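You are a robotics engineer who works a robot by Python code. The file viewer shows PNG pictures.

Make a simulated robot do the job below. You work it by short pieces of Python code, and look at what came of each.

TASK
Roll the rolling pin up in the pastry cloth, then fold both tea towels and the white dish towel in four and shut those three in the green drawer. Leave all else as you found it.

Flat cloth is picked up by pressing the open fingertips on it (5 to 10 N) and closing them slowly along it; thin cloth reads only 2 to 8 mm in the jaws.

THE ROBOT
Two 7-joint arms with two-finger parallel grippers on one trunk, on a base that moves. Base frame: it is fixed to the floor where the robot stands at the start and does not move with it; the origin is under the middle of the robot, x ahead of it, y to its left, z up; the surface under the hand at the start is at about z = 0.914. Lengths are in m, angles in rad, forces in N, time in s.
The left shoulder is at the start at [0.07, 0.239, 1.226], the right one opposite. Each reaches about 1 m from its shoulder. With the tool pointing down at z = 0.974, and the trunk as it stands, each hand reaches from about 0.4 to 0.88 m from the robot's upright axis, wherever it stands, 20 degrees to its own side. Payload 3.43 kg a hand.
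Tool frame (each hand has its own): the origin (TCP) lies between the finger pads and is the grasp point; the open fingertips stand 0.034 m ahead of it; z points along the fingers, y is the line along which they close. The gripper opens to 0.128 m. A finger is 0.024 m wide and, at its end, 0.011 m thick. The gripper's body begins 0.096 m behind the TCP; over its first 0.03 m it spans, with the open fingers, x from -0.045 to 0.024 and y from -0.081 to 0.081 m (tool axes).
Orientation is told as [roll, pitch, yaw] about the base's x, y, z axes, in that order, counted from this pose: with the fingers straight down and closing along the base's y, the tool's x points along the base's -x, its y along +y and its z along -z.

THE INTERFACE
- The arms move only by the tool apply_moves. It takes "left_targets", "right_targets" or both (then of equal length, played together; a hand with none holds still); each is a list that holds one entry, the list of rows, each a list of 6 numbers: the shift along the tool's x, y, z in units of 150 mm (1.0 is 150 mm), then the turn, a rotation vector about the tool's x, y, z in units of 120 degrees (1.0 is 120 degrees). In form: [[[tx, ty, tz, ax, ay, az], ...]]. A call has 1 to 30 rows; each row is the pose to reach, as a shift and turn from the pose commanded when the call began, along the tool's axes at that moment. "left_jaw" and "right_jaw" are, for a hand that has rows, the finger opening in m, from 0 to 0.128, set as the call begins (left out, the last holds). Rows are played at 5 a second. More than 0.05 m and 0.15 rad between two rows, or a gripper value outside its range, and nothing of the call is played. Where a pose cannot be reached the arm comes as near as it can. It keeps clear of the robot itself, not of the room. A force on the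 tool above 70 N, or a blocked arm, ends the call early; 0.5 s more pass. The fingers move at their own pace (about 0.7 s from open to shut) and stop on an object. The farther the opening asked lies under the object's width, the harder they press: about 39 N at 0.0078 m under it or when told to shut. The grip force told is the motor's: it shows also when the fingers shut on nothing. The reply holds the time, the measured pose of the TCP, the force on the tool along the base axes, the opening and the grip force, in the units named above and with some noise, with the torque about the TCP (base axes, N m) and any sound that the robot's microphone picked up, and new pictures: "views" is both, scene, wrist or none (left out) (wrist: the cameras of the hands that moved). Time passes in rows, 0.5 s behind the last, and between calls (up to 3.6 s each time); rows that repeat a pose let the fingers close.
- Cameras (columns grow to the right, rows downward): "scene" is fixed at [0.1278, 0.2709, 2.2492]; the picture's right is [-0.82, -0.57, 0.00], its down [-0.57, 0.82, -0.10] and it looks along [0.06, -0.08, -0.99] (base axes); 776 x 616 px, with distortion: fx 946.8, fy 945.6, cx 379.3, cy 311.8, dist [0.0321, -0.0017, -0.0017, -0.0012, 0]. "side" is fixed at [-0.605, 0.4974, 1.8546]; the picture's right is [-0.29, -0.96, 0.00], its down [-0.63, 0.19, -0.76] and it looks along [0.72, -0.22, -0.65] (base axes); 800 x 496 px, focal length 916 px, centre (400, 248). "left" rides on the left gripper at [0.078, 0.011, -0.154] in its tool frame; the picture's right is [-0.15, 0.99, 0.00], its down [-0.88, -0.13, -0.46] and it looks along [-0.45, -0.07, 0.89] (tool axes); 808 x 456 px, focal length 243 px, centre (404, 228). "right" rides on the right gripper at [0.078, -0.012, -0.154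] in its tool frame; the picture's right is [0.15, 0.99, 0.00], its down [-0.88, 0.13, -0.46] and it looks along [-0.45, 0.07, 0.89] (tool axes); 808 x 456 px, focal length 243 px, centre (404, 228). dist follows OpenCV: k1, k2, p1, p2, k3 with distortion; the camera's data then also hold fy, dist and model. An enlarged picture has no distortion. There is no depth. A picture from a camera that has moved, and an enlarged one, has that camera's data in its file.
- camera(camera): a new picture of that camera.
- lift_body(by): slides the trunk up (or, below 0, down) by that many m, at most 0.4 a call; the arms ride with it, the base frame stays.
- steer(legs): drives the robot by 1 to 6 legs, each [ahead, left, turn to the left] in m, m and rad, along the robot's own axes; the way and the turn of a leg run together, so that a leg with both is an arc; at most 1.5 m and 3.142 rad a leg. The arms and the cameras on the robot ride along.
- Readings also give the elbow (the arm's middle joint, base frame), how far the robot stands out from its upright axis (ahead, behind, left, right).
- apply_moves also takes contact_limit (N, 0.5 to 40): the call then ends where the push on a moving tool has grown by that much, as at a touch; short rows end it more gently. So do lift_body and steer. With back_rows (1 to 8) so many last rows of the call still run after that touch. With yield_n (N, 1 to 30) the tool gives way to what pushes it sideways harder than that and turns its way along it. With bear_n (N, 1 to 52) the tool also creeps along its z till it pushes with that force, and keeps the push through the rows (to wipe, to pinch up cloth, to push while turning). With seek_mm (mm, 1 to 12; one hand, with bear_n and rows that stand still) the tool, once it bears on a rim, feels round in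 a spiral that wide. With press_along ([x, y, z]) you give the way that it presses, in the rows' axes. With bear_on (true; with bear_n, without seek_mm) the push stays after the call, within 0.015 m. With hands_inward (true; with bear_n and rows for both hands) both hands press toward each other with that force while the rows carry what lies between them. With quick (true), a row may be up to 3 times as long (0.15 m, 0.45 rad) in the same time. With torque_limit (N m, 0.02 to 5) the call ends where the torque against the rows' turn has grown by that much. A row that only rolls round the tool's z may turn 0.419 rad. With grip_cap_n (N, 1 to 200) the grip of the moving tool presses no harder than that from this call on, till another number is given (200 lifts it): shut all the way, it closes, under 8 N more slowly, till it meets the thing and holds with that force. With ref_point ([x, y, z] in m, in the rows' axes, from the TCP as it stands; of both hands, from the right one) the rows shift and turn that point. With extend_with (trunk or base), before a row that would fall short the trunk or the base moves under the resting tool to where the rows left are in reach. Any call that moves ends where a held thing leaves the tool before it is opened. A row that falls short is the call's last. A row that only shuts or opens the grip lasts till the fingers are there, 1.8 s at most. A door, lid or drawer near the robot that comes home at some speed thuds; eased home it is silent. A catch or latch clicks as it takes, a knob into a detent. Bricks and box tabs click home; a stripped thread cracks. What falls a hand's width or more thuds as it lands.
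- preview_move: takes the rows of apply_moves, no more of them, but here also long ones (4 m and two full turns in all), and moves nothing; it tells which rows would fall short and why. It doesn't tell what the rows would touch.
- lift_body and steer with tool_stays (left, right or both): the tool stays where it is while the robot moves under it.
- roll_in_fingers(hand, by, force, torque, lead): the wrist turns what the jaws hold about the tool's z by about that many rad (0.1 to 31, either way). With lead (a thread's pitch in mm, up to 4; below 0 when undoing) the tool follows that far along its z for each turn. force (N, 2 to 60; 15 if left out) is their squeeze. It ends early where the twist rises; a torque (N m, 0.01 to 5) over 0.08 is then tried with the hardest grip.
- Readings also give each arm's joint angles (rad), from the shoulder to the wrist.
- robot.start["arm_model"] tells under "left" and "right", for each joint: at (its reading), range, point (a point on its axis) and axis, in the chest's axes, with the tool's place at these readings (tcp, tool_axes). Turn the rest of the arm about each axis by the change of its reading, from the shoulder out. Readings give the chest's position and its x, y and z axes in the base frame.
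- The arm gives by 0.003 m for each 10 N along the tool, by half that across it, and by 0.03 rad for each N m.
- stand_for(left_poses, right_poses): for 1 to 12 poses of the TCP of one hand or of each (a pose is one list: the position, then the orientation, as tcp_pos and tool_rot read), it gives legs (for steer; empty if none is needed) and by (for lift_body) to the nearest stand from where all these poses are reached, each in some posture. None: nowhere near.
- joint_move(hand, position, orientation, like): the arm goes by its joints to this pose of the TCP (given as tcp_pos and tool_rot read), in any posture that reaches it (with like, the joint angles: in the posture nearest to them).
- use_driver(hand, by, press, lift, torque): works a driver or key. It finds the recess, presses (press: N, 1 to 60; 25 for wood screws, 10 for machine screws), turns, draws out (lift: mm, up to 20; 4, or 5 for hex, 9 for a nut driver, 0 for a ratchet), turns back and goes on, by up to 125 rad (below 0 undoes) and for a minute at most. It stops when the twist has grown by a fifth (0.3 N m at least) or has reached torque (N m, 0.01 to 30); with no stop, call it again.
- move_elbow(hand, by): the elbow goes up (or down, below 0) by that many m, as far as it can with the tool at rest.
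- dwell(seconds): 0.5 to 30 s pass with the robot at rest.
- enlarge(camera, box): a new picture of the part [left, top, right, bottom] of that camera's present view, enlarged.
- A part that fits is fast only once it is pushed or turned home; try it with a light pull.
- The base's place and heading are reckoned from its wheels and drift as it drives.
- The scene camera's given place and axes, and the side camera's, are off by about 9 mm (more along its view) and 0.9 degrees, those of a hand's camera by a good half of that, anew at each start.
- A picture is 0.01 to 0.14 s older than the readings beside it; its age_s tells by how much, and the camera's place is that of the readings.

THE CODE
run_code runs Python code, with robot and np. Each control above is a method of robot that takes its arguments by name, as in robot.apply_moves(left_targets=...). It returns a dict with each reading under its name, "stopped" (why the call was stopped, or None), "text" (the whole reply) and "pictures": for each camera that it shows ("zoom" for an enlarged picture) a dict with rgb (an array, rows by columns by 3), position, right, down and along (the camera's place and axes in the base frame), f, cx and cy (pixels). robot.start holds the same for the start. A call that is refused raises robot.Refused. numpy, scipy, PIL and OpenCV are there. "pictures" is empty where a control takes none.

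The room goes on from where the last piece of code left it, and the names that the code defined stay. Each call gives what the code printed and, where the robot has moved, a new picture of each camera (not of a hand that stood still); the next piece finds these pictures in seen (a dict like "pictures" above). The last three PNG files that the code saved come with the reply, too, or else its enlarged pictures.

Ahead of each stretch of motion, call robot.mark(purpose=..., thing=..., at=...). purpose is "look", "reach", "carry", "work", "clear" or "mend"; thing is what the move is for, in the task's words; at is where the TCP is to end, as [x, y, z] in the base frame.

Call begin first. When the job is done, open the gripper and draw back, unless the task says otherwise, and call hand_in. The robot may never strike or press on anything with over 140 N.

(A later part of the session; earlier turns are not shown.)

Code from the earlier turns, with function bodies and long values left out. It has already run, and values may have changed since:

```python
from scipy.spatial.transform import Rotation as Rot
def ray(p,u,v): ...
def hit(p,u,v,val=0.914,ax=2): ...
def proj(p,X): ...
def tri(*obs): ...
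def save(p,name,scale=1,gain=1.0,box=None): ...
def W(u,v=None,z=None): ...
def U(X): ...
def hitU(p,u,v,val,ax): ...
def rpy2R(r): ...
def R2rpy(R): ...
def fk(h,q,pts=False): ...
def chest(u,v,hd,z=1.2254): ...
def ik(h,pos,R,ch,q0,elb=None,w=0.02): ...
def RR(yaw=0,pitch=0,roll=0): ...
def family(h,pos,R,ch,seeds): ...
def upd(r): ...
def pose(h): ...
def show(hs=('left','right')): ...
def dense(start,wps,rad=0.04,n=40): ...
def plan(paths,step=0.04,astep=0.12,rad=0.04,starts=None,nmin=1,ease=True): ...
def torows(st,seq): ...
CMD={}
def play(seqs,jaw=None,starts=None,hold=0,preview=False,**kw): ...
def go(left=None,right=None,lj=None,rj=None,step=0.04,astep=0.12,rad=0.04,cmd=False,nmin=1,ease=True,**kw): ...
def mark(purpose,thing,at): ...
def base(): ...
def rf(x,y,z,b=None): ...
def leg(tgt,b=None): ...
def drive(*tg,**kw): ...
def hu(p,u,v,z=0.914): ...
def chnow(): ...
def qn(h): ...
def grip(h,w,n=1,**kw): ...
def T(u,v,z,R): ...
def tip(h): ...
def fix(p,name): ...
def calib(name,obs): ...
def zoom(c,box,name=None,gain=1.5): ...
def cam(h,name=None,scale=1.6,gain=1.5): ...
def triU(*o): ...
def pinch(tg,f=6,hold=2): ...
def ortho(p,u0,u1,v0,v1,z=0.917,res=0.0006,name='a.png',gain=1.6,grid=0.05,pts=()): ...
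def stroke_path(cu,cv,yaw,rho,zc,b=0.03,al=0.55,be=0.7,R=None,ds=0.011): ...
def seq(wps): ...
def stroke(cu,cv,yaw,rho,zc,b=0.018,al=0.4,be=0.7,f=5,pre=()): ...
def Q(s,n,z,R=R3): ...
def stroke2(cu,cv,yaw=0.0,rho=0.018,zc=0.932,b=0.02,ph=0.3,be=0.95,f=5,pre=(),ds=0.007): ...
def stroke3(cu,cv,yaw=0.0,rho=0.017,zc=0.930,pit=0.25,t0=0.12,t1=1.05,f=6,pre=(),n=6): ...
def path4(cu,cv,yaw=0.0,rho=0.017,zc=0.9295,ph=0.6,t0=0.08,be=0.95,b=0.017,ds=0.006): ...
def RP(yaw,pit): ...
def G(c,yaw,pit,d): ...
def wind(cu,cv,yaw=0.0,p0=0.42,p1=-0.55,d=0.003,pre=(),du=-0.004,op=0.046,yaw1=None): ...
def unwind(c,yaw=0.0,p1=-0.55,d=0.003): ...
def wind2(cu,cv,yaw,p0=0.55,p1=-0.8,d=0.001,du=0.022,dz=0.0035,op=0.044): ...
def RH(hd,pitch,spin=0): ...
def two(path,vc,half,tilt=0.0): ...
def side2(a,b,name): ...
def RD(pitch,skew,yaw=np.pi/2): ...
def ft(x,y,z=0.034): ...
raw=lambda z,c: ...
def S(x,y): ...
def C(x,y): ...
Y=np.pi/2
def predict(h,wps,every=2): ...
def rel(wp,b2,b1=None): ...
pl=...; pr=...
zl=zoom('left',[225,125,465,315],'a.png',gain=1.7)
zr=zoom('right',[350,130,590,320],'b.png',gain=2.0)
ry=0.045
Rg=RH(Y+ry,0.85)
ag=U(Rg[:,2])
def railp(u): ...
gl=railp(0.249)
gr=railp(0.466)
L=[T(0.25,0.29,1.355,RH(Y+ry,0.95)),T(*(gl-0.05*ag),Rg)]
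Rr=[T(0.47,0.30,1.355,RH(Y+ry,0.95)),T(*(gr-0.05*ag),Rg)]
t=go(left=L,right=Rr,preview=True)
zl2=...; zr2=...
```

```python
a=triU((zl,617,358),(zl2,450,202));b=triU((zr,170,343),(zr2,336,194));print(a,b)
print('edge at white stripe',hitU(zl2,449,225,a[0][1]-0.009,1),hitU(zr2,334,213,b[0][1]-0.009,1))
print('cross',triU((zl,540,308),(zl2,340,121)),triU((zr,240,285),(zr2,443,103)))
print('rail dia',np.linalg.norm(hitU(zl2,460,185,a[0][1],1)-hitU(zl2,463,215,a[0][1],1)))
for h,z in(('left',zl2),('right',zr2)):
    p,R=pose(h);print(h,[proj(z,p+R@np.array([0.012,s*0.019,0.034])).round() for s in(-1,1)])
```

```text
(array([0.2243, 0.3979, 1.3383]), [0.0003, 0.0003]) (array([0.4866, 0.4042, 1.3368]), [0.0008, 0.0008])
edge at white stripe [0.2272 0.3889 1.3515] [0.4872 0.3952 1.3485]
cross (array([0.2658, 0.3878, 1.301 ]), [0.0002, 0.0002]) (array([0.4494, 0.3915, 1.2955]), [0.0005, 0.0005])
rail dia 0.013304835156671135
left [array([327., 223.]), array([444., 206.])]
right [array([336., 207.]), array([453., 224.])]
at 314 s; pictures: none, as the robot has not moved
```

```python
ry=0.03;Rg=RH(Y+ry,0.8);ag=U(Rg[:,2])
gl=np.array([0.2485,0.3957,1.335]);gr=np.array([0.4665,0.402,1.335])
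go(left=[T(*(gl-0.016*ag),Rg)],right=[T(*(gr-0.016*ag),Rg)],cmd=True,step=0.02);show()
r=go(left=[T(*(gl-0.011*ag),Rg)],right=[T(*(gr-0.011*ag),Rg)],cmd=True,hold=2,bear_n=5.5);CMD.clear();show()
print((tip('left')-gl)@ag,(tip('right')-gr)@ag)
zoom('left',[300,130,520,270],'a.png',gain=1.7);zoom('right',[300,130,520,270],'b.png',gain=2.0)
```

```text
left tcp [0.2493 0.3602 1.3701] z-ax [-0.021  0.716 -0.697] y-ax [-1.   -0.03  0.  ] F [ 0.7 -2.6 -0.7] w 0.038 grip 0.1 elb [-0.083  0.142  1.558] q [1.901, 0.003, -1.682, 1.532, 1.101, -1.503, 1.635]
right tcp [0.4673 0.3658 1.37  ] z-ax [-0.022  0.716 -0.698] y-ax [-0.999 -0.033 -0.002] F [ 3.8 -0.5  0.6] w 0.0376 grip 0.2 elb [ 0.692 -0.029  1.407] q [1.457, 0.958, -1.082, 1.904, -2.093, 1.408, -2.351]
base [ 0.099  -0.3437] 1.528 chest z 1.4218 t 315.1
  > left joints allow a turn about the tool's z of: [4.712, -1.92]
  > right joints allow a turn about the tool's z of: [5.934, -0.698]
left tcp [0.2492 0.3636 1.3666] z-ax [-0.021  0.716 -0.697] y-ax [-1.    -0.03  -0.001] F [ 1.  -2.2 -1. ] w 0.038 grip 0.0 elb [-0.084  0.143  1.555] q [1.894, 0.003, -1.686, 1.525, 1.094, -1.496, 1.632]
right tcp [0.4672 0.3693 1.3667] z-ax [-0.022  0.716 -0.697] y-ax [-0.999 -0.033 -0.002] F [ 3.7 -1.3  1.4] w 0.0376 grip 0.0 elb [ 0.691 -0.027  1.405] q [1.452, 0.953, -1.086, 1.894, -2.1, 1.401, -2.354]
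base [ 0.099  -0.3437] 1.528 chest z 1.4218 t 316.3
  > left joints allow a turn about the tool's z of: [4.712, -2.269]
  > right joints allow a turn about the tool's z of: [5.934, -0.698]
-0.011073690801107287 -0.01151783001486873
at 316 s; pictures: scene, right, left, side, a.png, b.png
```

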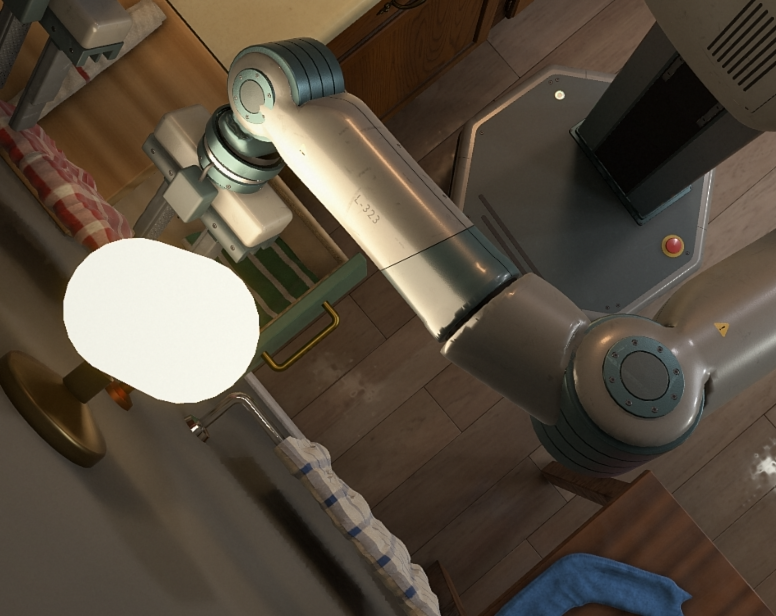

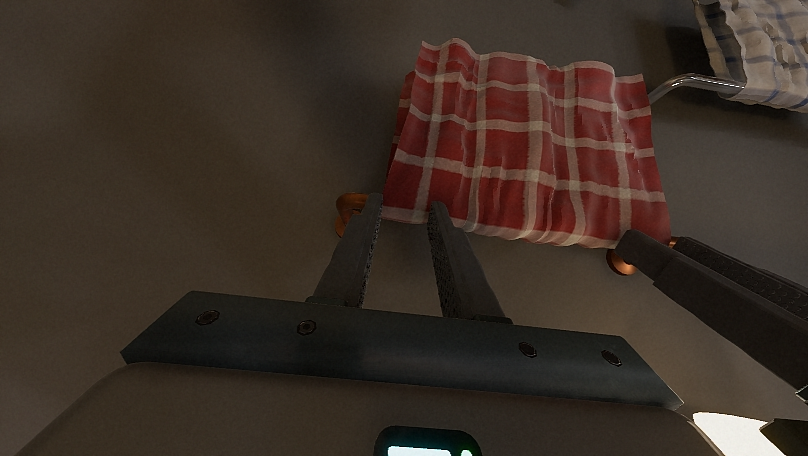

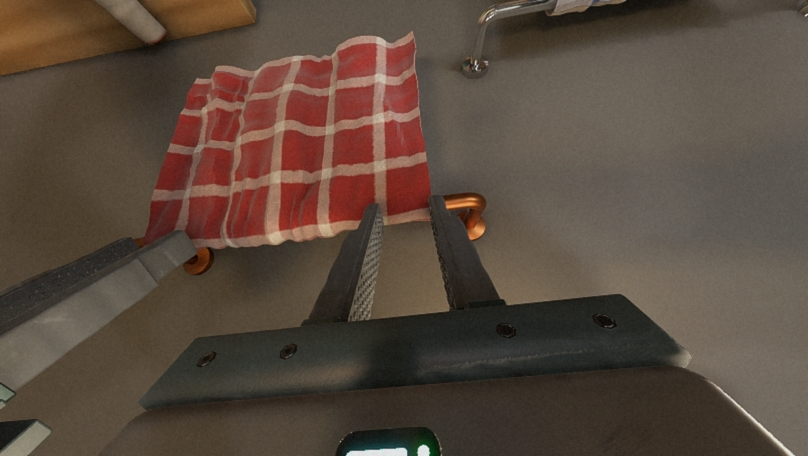

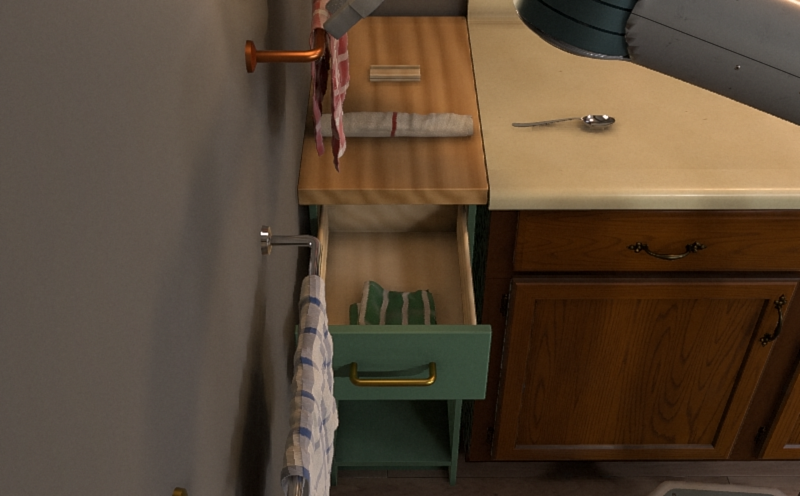

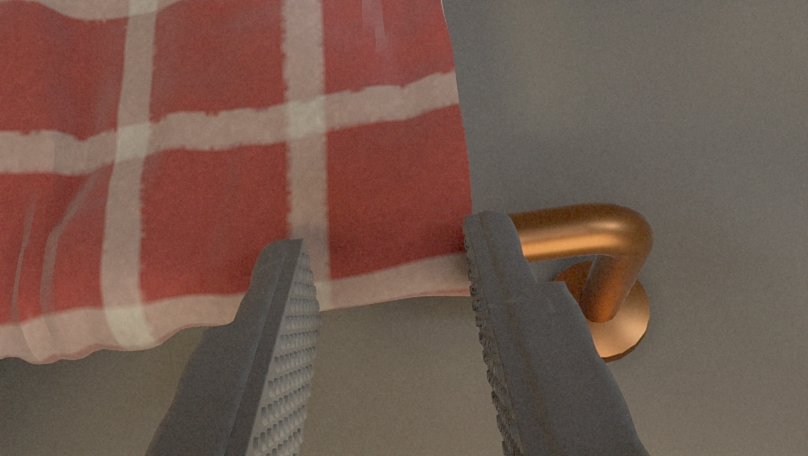

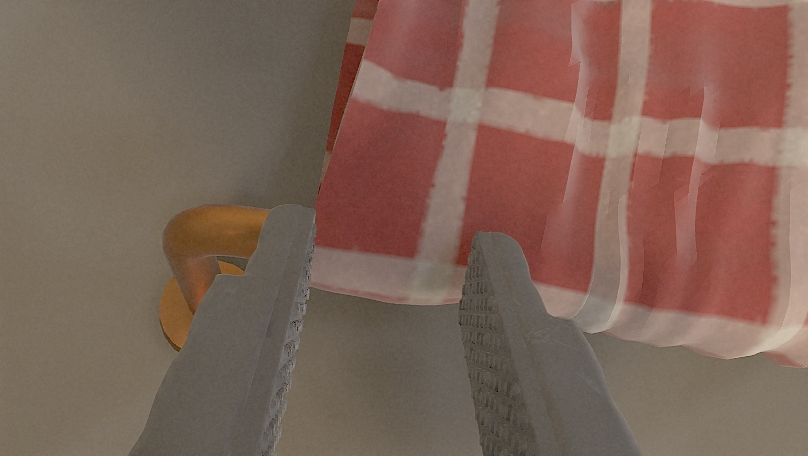

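```python
r=go(left=[T(*(gl-0.008*ag),Rg)],right=[T(*(gr-0.008*ag),Rg)],hold=3,bear_n=5.5);CMD.clear();show()
print((tip('left')-gl)@ag,(tip('right')-gr)@ag)
print(r['text'][-900:])
```

```text
left tcp [0.2495 0.3678 1.3619] z-ax [-0.023  0.716 -0.697] y-ax [-0.999 -0.032 -0.   ] F [ 0.7 -4.3  0.5] w 0.0384 grip 0.2 elb [-0.082  0.144  1.551] q [1.885, 0.002, -1.691, 1.511, 1.086, -1.487, 1.625]
right tcp [0.4667 0.372  1.3641] z-ax [-0.016  0.716 -0.698] y-ax [-1.    -0.024 -0.001] F [ 3.3 -0.6  1.1] w 0.0376 grip 0.1 elb [ 0.689 -0.025  1.404] q [1.449, 0.946, -1.089, 1.885, -2.11, 1.4, -2.346]
base [ 0.0991 -0.3438] 1.528 chest z 1.4219 t 317.5
  > left joints allow a turn about the tool's z of: [4.712, -2.269]
  > right joints allow a turn about the tool's z of: [5.934, -0.698]
-0.004747115511595605 -0.007782325345381151
left_moment: [0.5, -0.01, 0.19]
left_width: 0.0384
left_finger_force: 0.2
left_joint angles: [1.885, 0.002, -1.691, 1.511, 1.086, -1.487, 1.625]
left_elbow: [-0.036, 0.162, 1.551]
right_tcp_pos: [0.5555, 0.2183, 1.3641]
right_tool_rot: [-0.002, -0.798, 1.298]
right_ft_force: [3.0, -1.6, 1.1]
right_mean force: [2.86, -1.66, 0.96]
right_moment: [0.12, 0.38, 0.47]
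right_width: 0.0376
right_finger_force: 0.1
right_joint angles: [1.449, 0.946, -1.089, 1.885, -2.11, 1.4, -2.346]
right_elbow: [0.651, -0.226, 1.404]
left joints allow a turn about the tool's z of: [4.712, -2.269]
right joints allow a turn about the tool's z of: [5.934, -0.698]
trunk travel left (down, up): [-0.901, 0.039]
robot x, y, heading: [-0.0064, -0.3577, 1.23]
stands out: [0.76, 0.3, 0.3, 0.66]
chest position: [0.0031, -0.3542, 1.4219]
chest axes: [[0.3353, 0.9421, -0.0039], [-0.9421, 0.3353, 0.0018], [0.003, 0.0031, 1.0]]
at 318 s; pictures: scene, left, side
```

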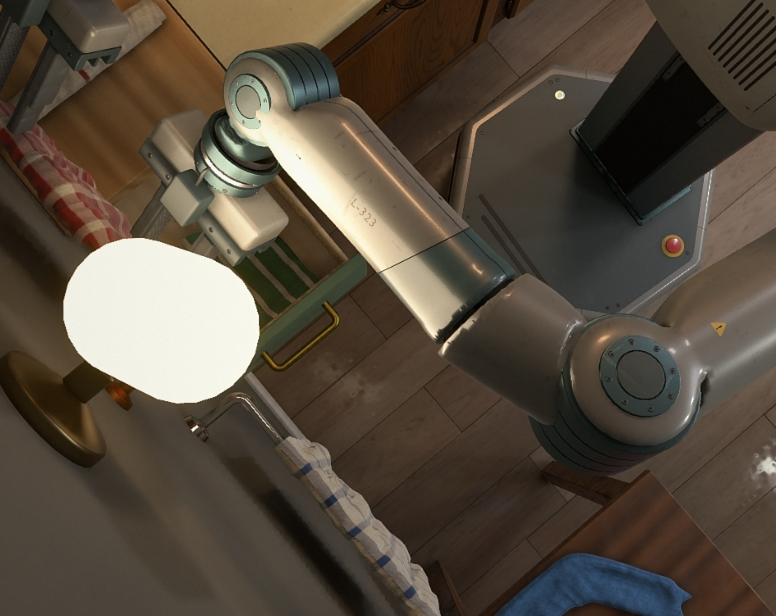

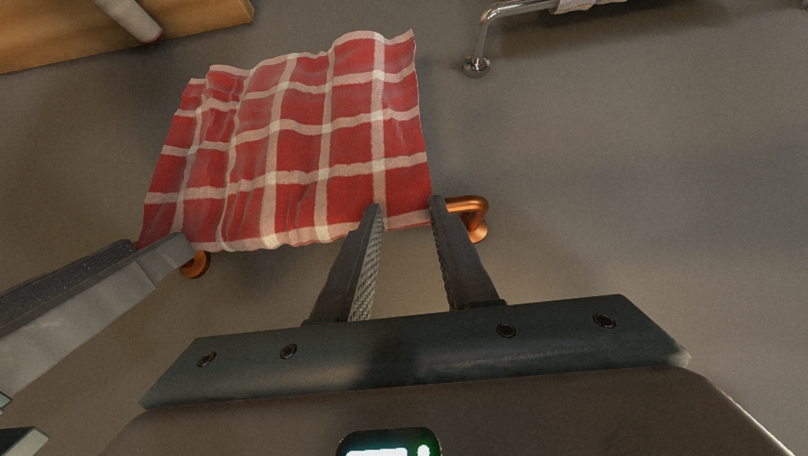

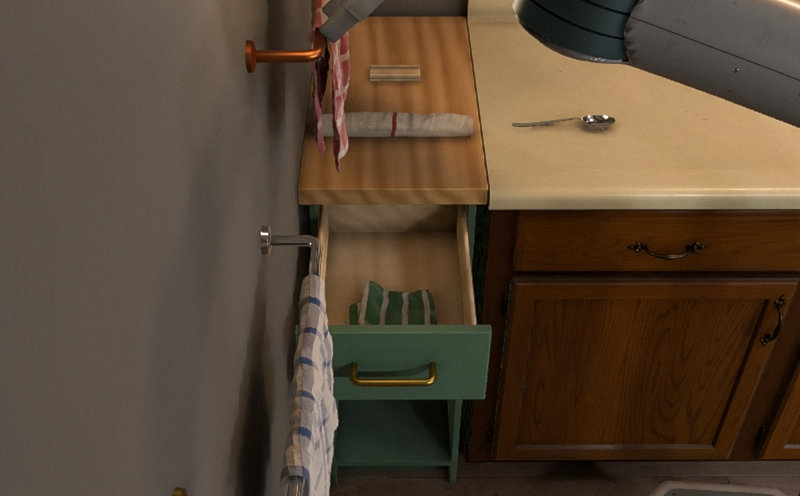

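```python
r=go(right=[T(*(gr-0.005*ag),Rg)],hold=3,bear_n=6);CMD.clear();show(['right'])
print((tip('right')-gr)@ag)
zoom('right',[300,130,520,270],'b.png',gain=2.0);zoom('left',[300,130,520,270],'a.png',gain=1.7)
```

```text
right tcp [0.4676 0.3753 1.3609] z-ax [-0.029  0.719 -0.695] y-ax [-0.999 -0.034  0.007] F [ 3.4 -2.1  2.7] w 0.0376 grip 0.1 elb [ 0.69  -0.025  1.401] q [1.438, 0.949, -1.087, 1.876, -2.108, 1.377, -2.358]
base [ 0.099  -0.3437] 1.528 chest z 1.4218 t 318.7
  > right joints allow a turn about the tool's z of: [6.109, -0.698]
-0.0032051598450834385
at 319 s; pictures: scene, right, side, b.png, a.png
```

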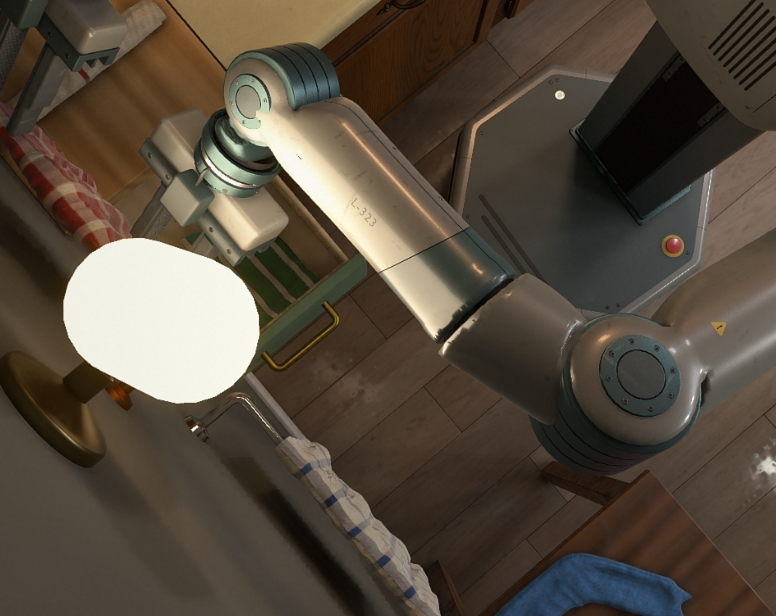

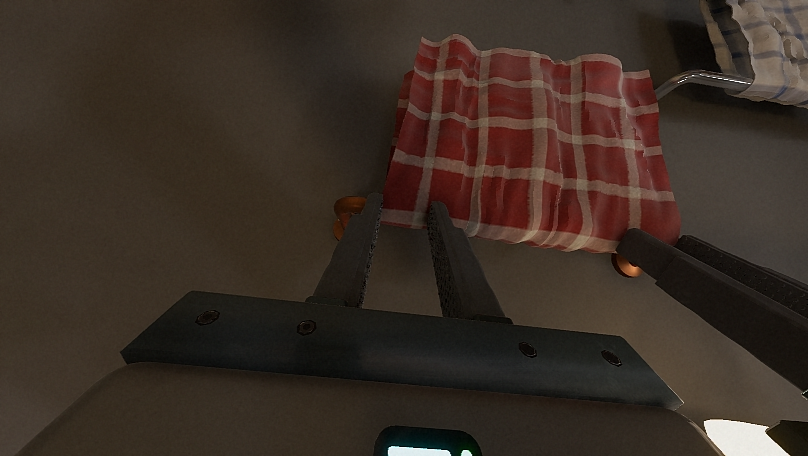

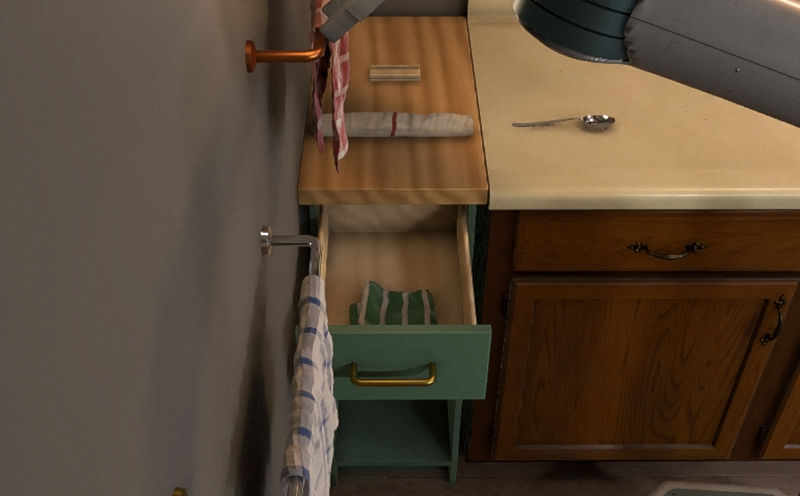

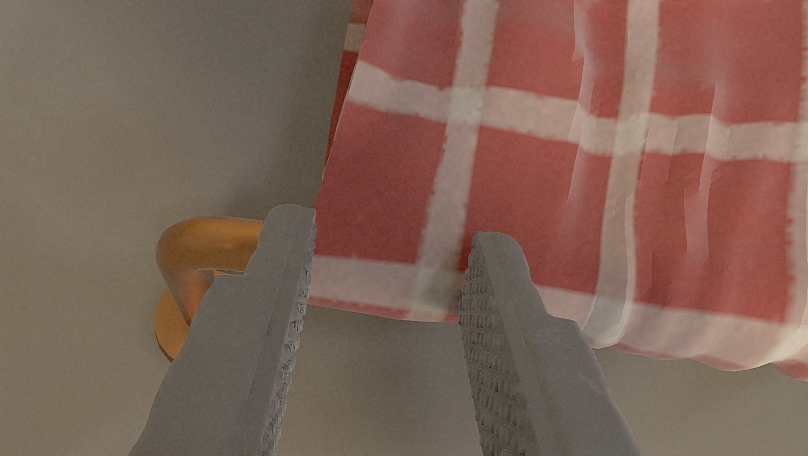

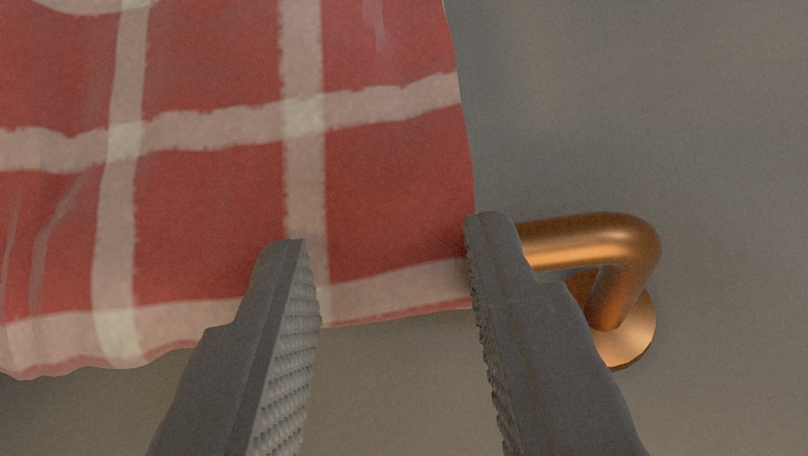

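```python
er=np.array([np.cos(ry),np.sin(ry),0])
tl,tr=tip('left'),tip('right')
sq={'left':seq([T(*(tl+0.0012*ag+er*s),Rg) for s in(0.001,0.005,0.009,0.013,0.015,0.015)]),'right':seq([T(*(tr+0.0012*ag-er*s),Rg) for s in(0.001,0.005,0.009,0.013,0.015,0.015)])}
play(sq,{'left':0.0,'right':0.0},bear_n=6,grip_cap_n=35);CMD.clear();show()
zoom('right',[280,100,560,280],'b.png',gain=2.0);zoom('left',[250,100,530,280],'a.png',gain=1.7)
```

```text
left tcp [0.2635 0.3681 1.3614] z-ax [-0.024  0.719 -0.695] y-ax [-1.    -0.027  0.006] F [-0.  -6.1  3. ] w 0.0024 grip 39.3 elb [-0.067  0.144  1.547] q [1.876, -0.033, -1.689, 1.464, 1.082, -1.485, 1.607]
right tcp [0.4535 0.3746 1.361 ] z-ax [-0.019  0.719 -0.695] y-ax [-1.    -0.029 -0.003] F [ 4.7 -4.   4.6] w 0.0 grip 3.3 elb [ 0.682 -0.016  1.401] q [1.445, 0.92, -1.098, 1.885, -2.131, 1.401, -2.33]
base [ 0.0991 -0.3438] 1.528 chest z 1.4219 t 320.6
  > left joints allow a turn about the tool's z of: [4.712, -2.269]
  > right joints allow a turn about the tool's z of: [5.934, -0.698]
at 322 s; pictures: scene, right, left, side, b.png, a.png
```

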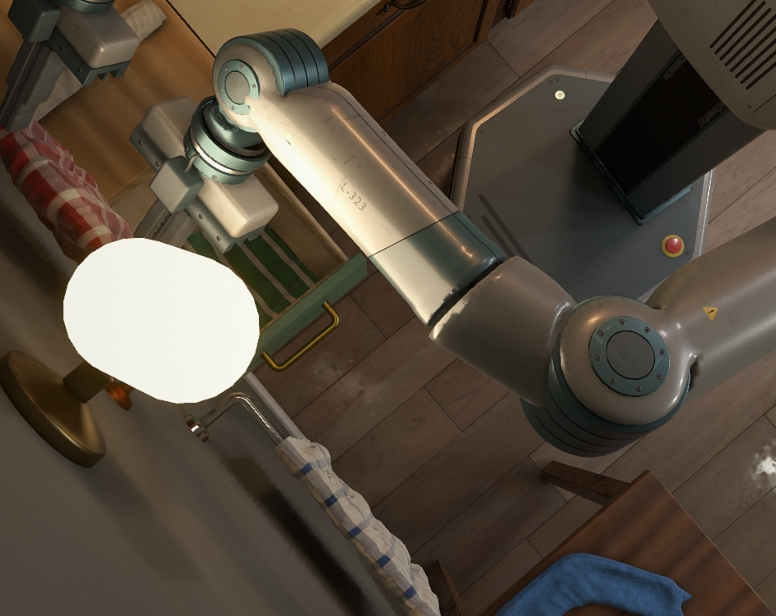

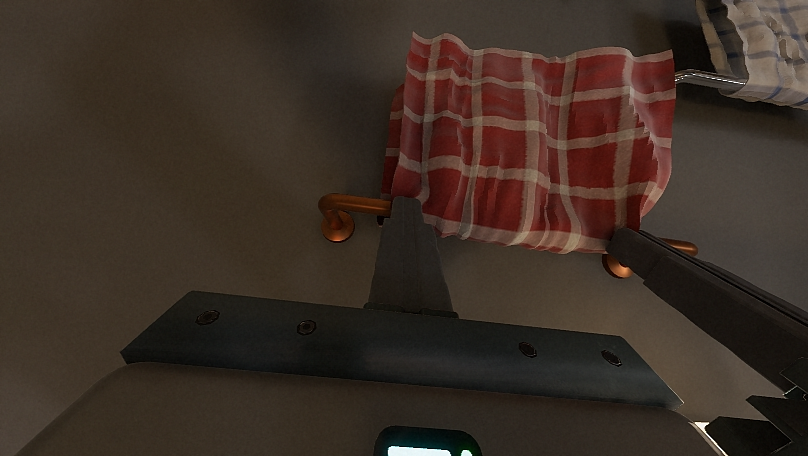

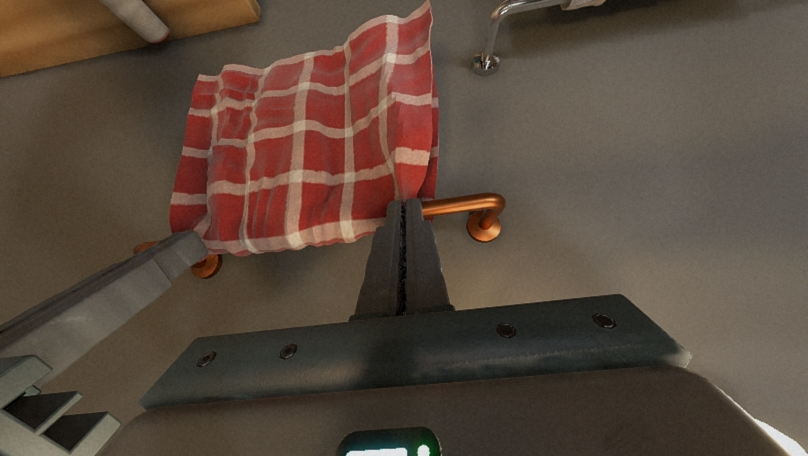

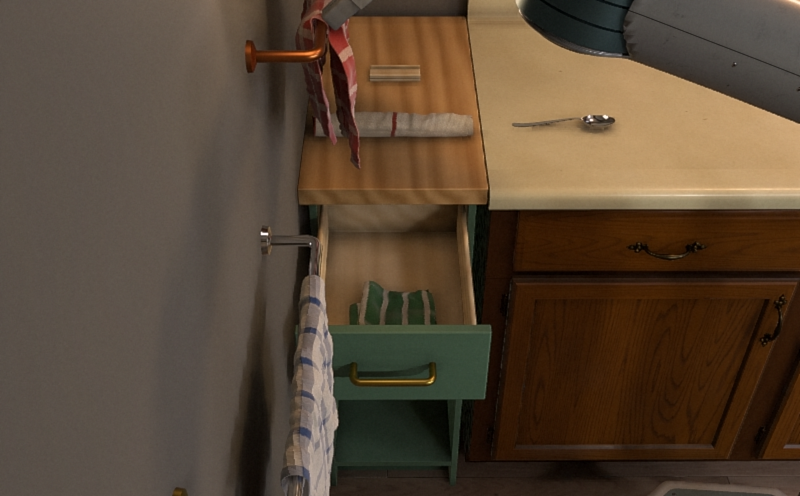

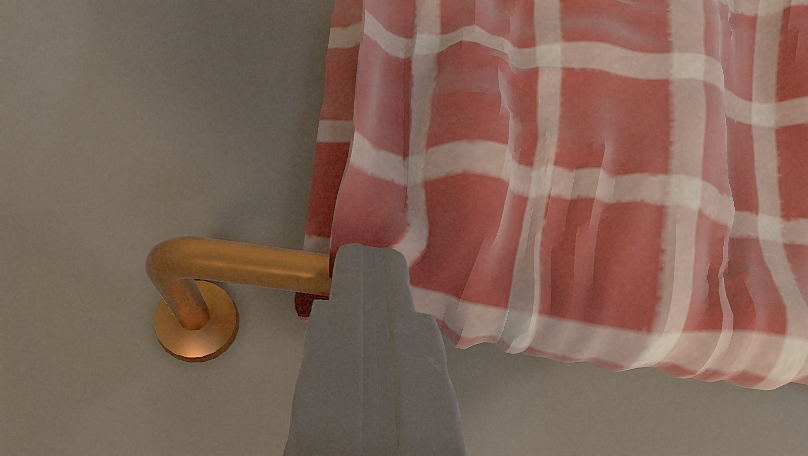

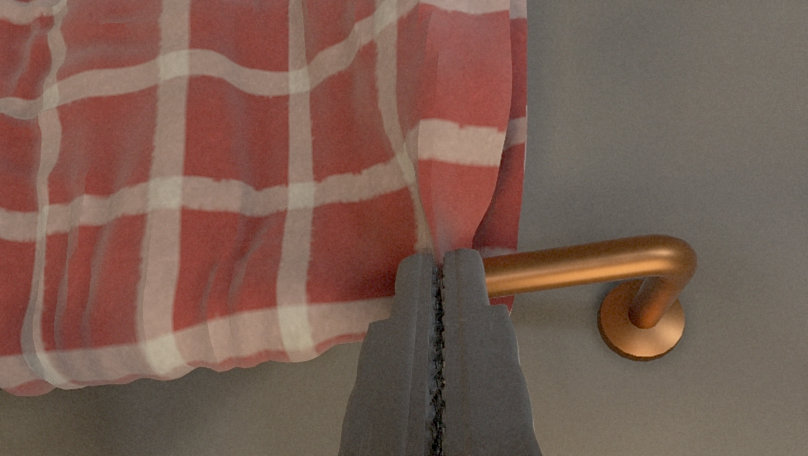

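```python
upd(robot.dwell(seconds=0.5));show()
zoom('left',[150,170,260,280],'a.png',gain=1.7);zoom('scene',[0,90,80,170],'b.png',gain=1.7);zoom('right',[365,165,455,255],'c.png',gain=2.2)
```

```text
left tcp [0.2637 0.368  1.3614] z-ax [-0.024  0.719 -0.695] y-ax [-1.    -0.027  0.006] F [-0.1 -6.4  3.2] w 0.0024 grip 39.1 elb [-0.067  0.144  1.547] q [1.876, -0.033, -1.689, 1.464, 1.082, -1.485, 1.607]
right tcp [0.4529 0.3745 1.361 ] z-ax [-0.019  0.719 -0.695] y-ax [-1.    -0.029 -0.003] F [ 5.  -3.6  4.5] w 0.0 grip 3.6 elb [ 0.682 -0.015  1.401] q [1.445, 0.92, -1.098, 1.885, -2.131, 1.403, -2.328]
base [ 0.099  -0.3437] 1.528 chest z 1.4219 t 323.4
at 323 s; pictures: scene, side, a.png, b.png, c.png
```

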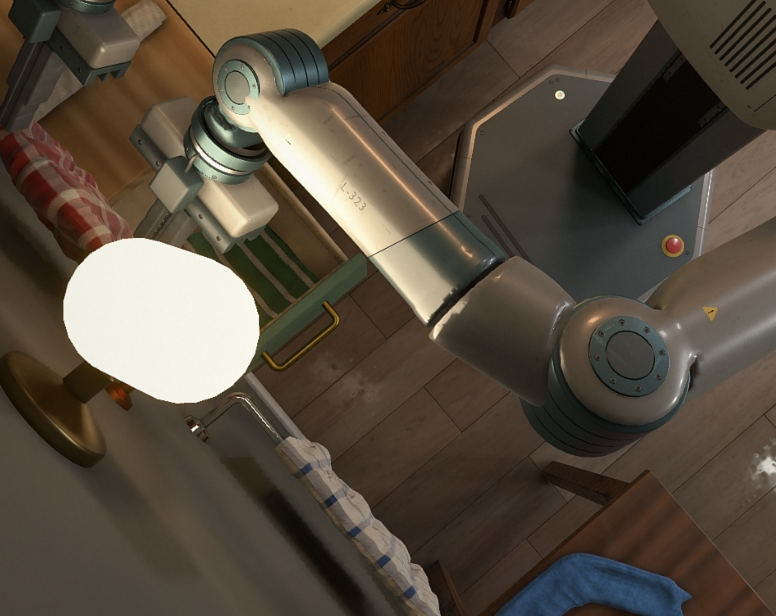

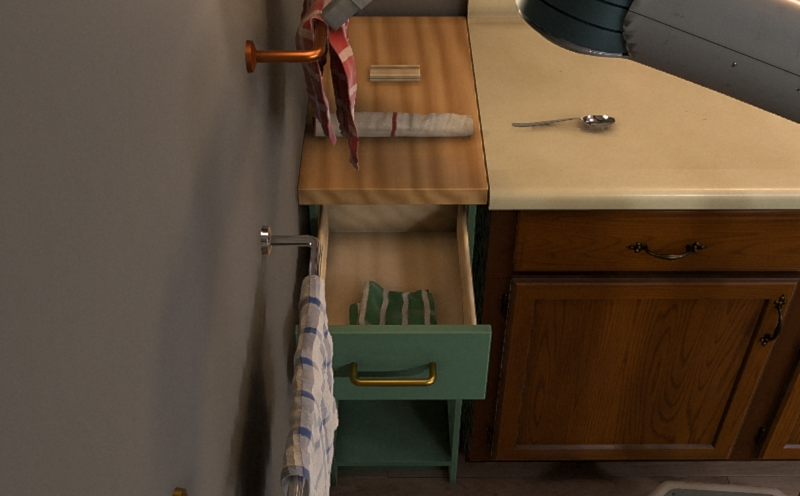

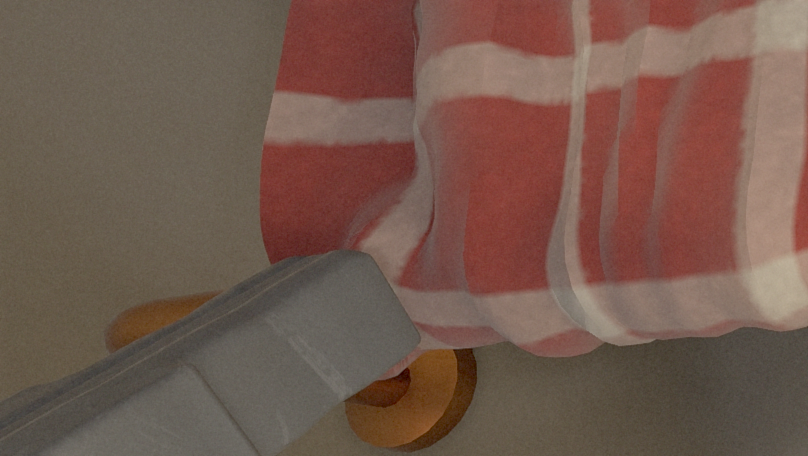

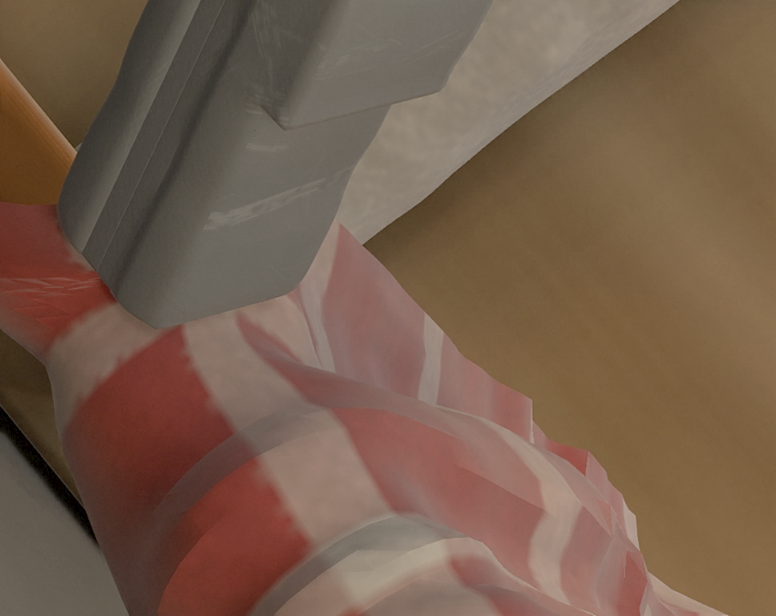

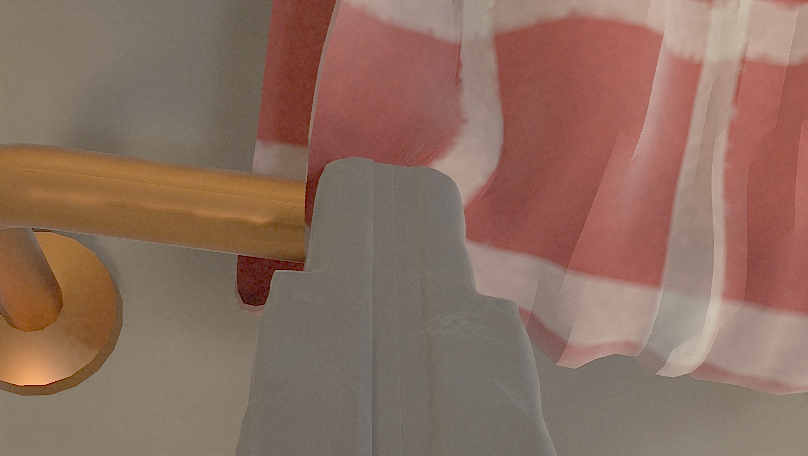

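```python
def splay(R,a):
    "turn about the closing line so that the wrist moves to the side away from the camera by a (a>0)"
    for s in(1,-1):
        Q=Rot.from_rotvec(R[:,1]*a*s).as_matrix()@R
        if (Q[:,2]@R[:,0])*a>0:return Q
Rs0=RH(Y+ry,0.7,-Y);a2=U(Rs0[:,2]);Rs=splay(Rs0,0.1);print(U(Rs[:,2]),U(Rs[:,0]))
gr2=np.array([0.466,0.406,1.331])
tl,tr=tip('left'),tip('right')
Rr=[T(*(tr-0.025*ag+[0.005,0,0]),Rg),T(*(gr2-0.05*a2+[0.018,0,0]),RH(Y+ry,0.75,-Y*0.6)),T(*(gr2-0.028*a2+[0.003,0,0]),Rs)]
L=[T(*(tl-0.003*ag),Rg)]*3
t=go(left=L,right=Rr,preview=True);print(t)
if 'short' not in t:
    mark('mend','red checked tea towel',T(*gr2,Rs)[0])
    go(left=L,right=Rr,step=0.03,astep=0.14,rad=0.015);show()
    grip('right',0.046,grip_cap_n=200)
    zr3=zoom('right',[250,70,570,290],'b.png',gain=2.2);zoom('left',[120,130,340,290],'a.png',gain=1.7)
```

```text
[-0.119   0.6377 -0.761 ] [-0.9926 -0.0941  0.0764]
every row is in reach
left tcp [0.2642 0.3679 1.3616] z-ax [-0.016  0.719 -0.695] y-ax [-1.    -0.027 -0.005] F [ 1.  -2.4  0. ] w 0.0024 grip 38.8 elb [-0.069  0.143  1.548] q [1.878, -0.028, -1.684, 1.48, 1.079, -1.487, 1.623]
right tcp [0.4732 0.3689 1.376 ] z-ax [-0.122  0.635 -0.762] y-ax [-0.023  0.766  0.642] F [ 3.3 -1.2  1.1] w 0.0 grip 3.4 elb [ 0.675 -0.011  1.376] q [1.337, 0.885, -0.824, 1.782, -1.986, 1.538, -0.962]
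base [ 0.099  -0.3437] 1.528 chest z 1.4218 t 326.8
  > left joints allow a turn about the tool's z of: [4.712, -2.269]
  > right joints allow a turn about the tool's z of: [4.189, -2.094]
at 327 s; pictures: scene, right, side, b.png, a.png
```

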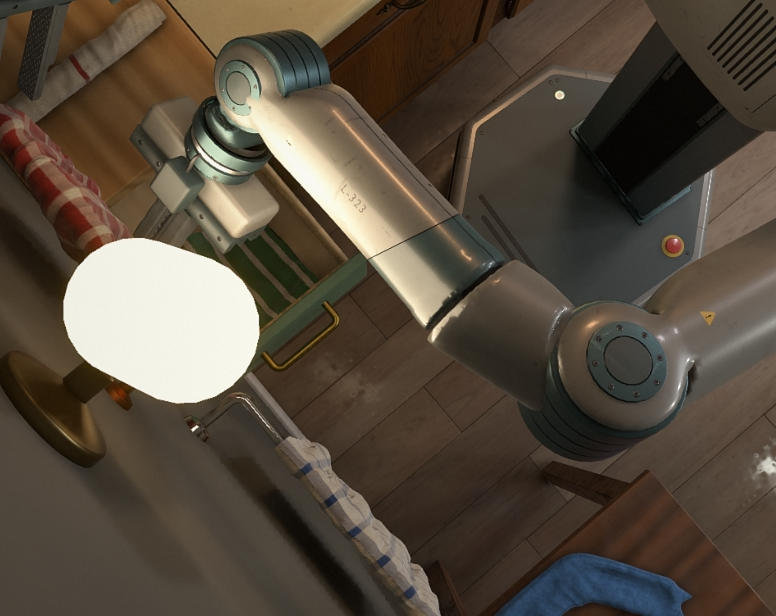

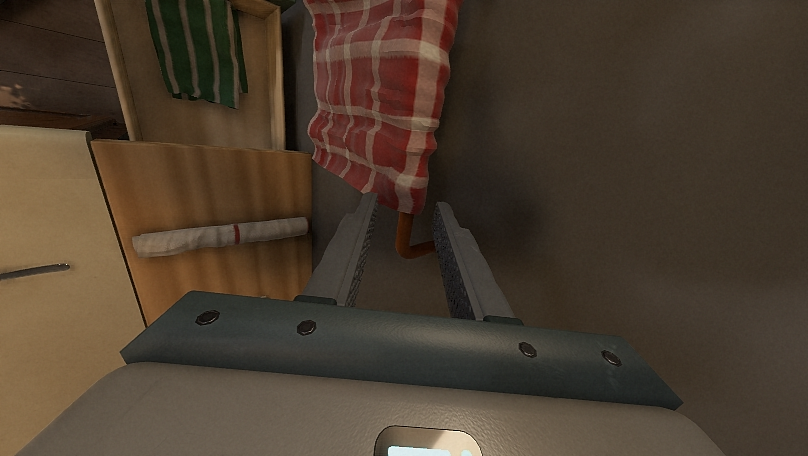

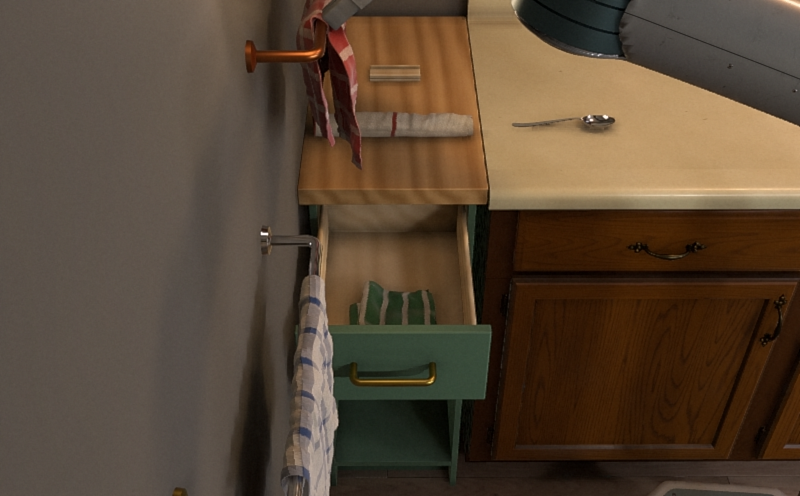

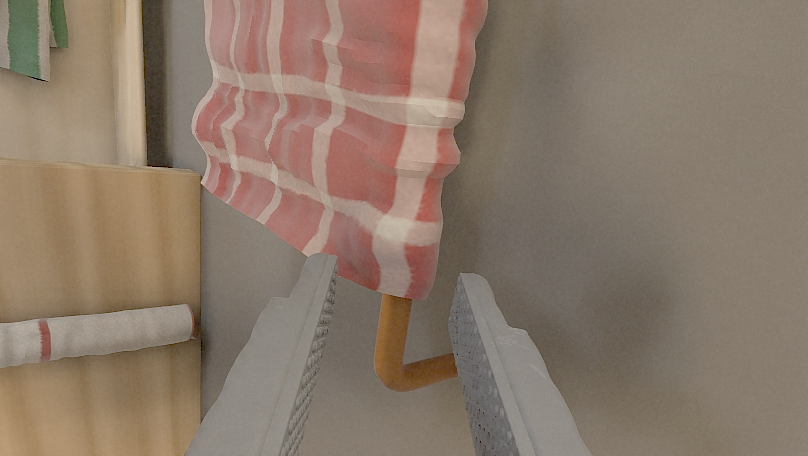

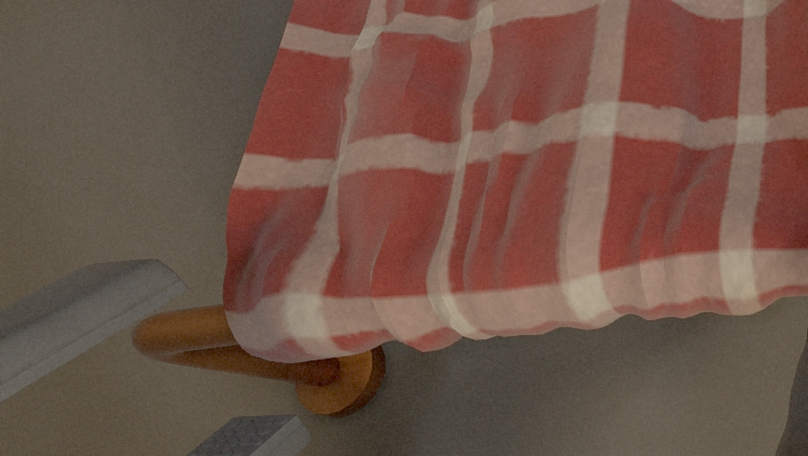

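```python
e=hitU(zr3,398,297,1.34,2);print(e,hitU(zr3,393,330,1.332,2))
g=np.array([e[0]-0.021,0.406,1.331])
go(right=[T(*(g-0.01*a2),Rs),T(*(g+0.016*a2),Rs)],cmd=True,step=0.02)
grip('right',0.0,grip_cap_n=10);show(['right'])
zoom('right',[280,100,540,280],'a.png',gain=2.2)
mark('work','red checked tea towel',T(*(g-0.022*a2),Rs)[0])
go(right=[T(*(g-0.022*a2),Rs)],cmd=True,step=0.005,hold=1);show(['right'])
zoom('right',[280,100,540,280],'b.png',gain=2.2);zoom('left',[120,130,340,290],'c.png',gain=1.7)
```

```text
[0.4781 0.4051 1.34  ] [0.498  0.4136 1.332 ]
right tcp [0.4601 0.399  1.3447] z-ax [-0.121  0.643 -0.756] y-ax [-0.027  0.759  0.65 ] F [1.8 5.7 6.4] w 0.0168 grip 8.3 elb [0.661 0.003 1.361] q [1.3, 0.838, -0.857, 1.724, -2.051, 1.47, -0.979]
base [ 0.099  -0.3437] 1.528 chest z 1.4219 t 331.4
  > right joints allow a turn about the tool's z of: [4.538, -2.094]
right tcp [0.4607 0.3722 1.3715] z-ax [-0.117  0.636 -0.763] y-ax [-0.023  0.766  0.642] F [ 3.2 -0.4  0.8] w 0.012 grip 8.7 elb [ 0.669 -0.004  1.375] q [1.337, 0.864, -0.84, 1.789, -2.009, 1.539, -0.935]
base [ 0.0991 -0.3438] 1.528 chest z 1.4218 t 333.8
  > right joints allow a turn about the tool's z of: [4.189, -2.094]
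at 335 s; pictures: scene, right, side, a.png, b.png, c.png
```

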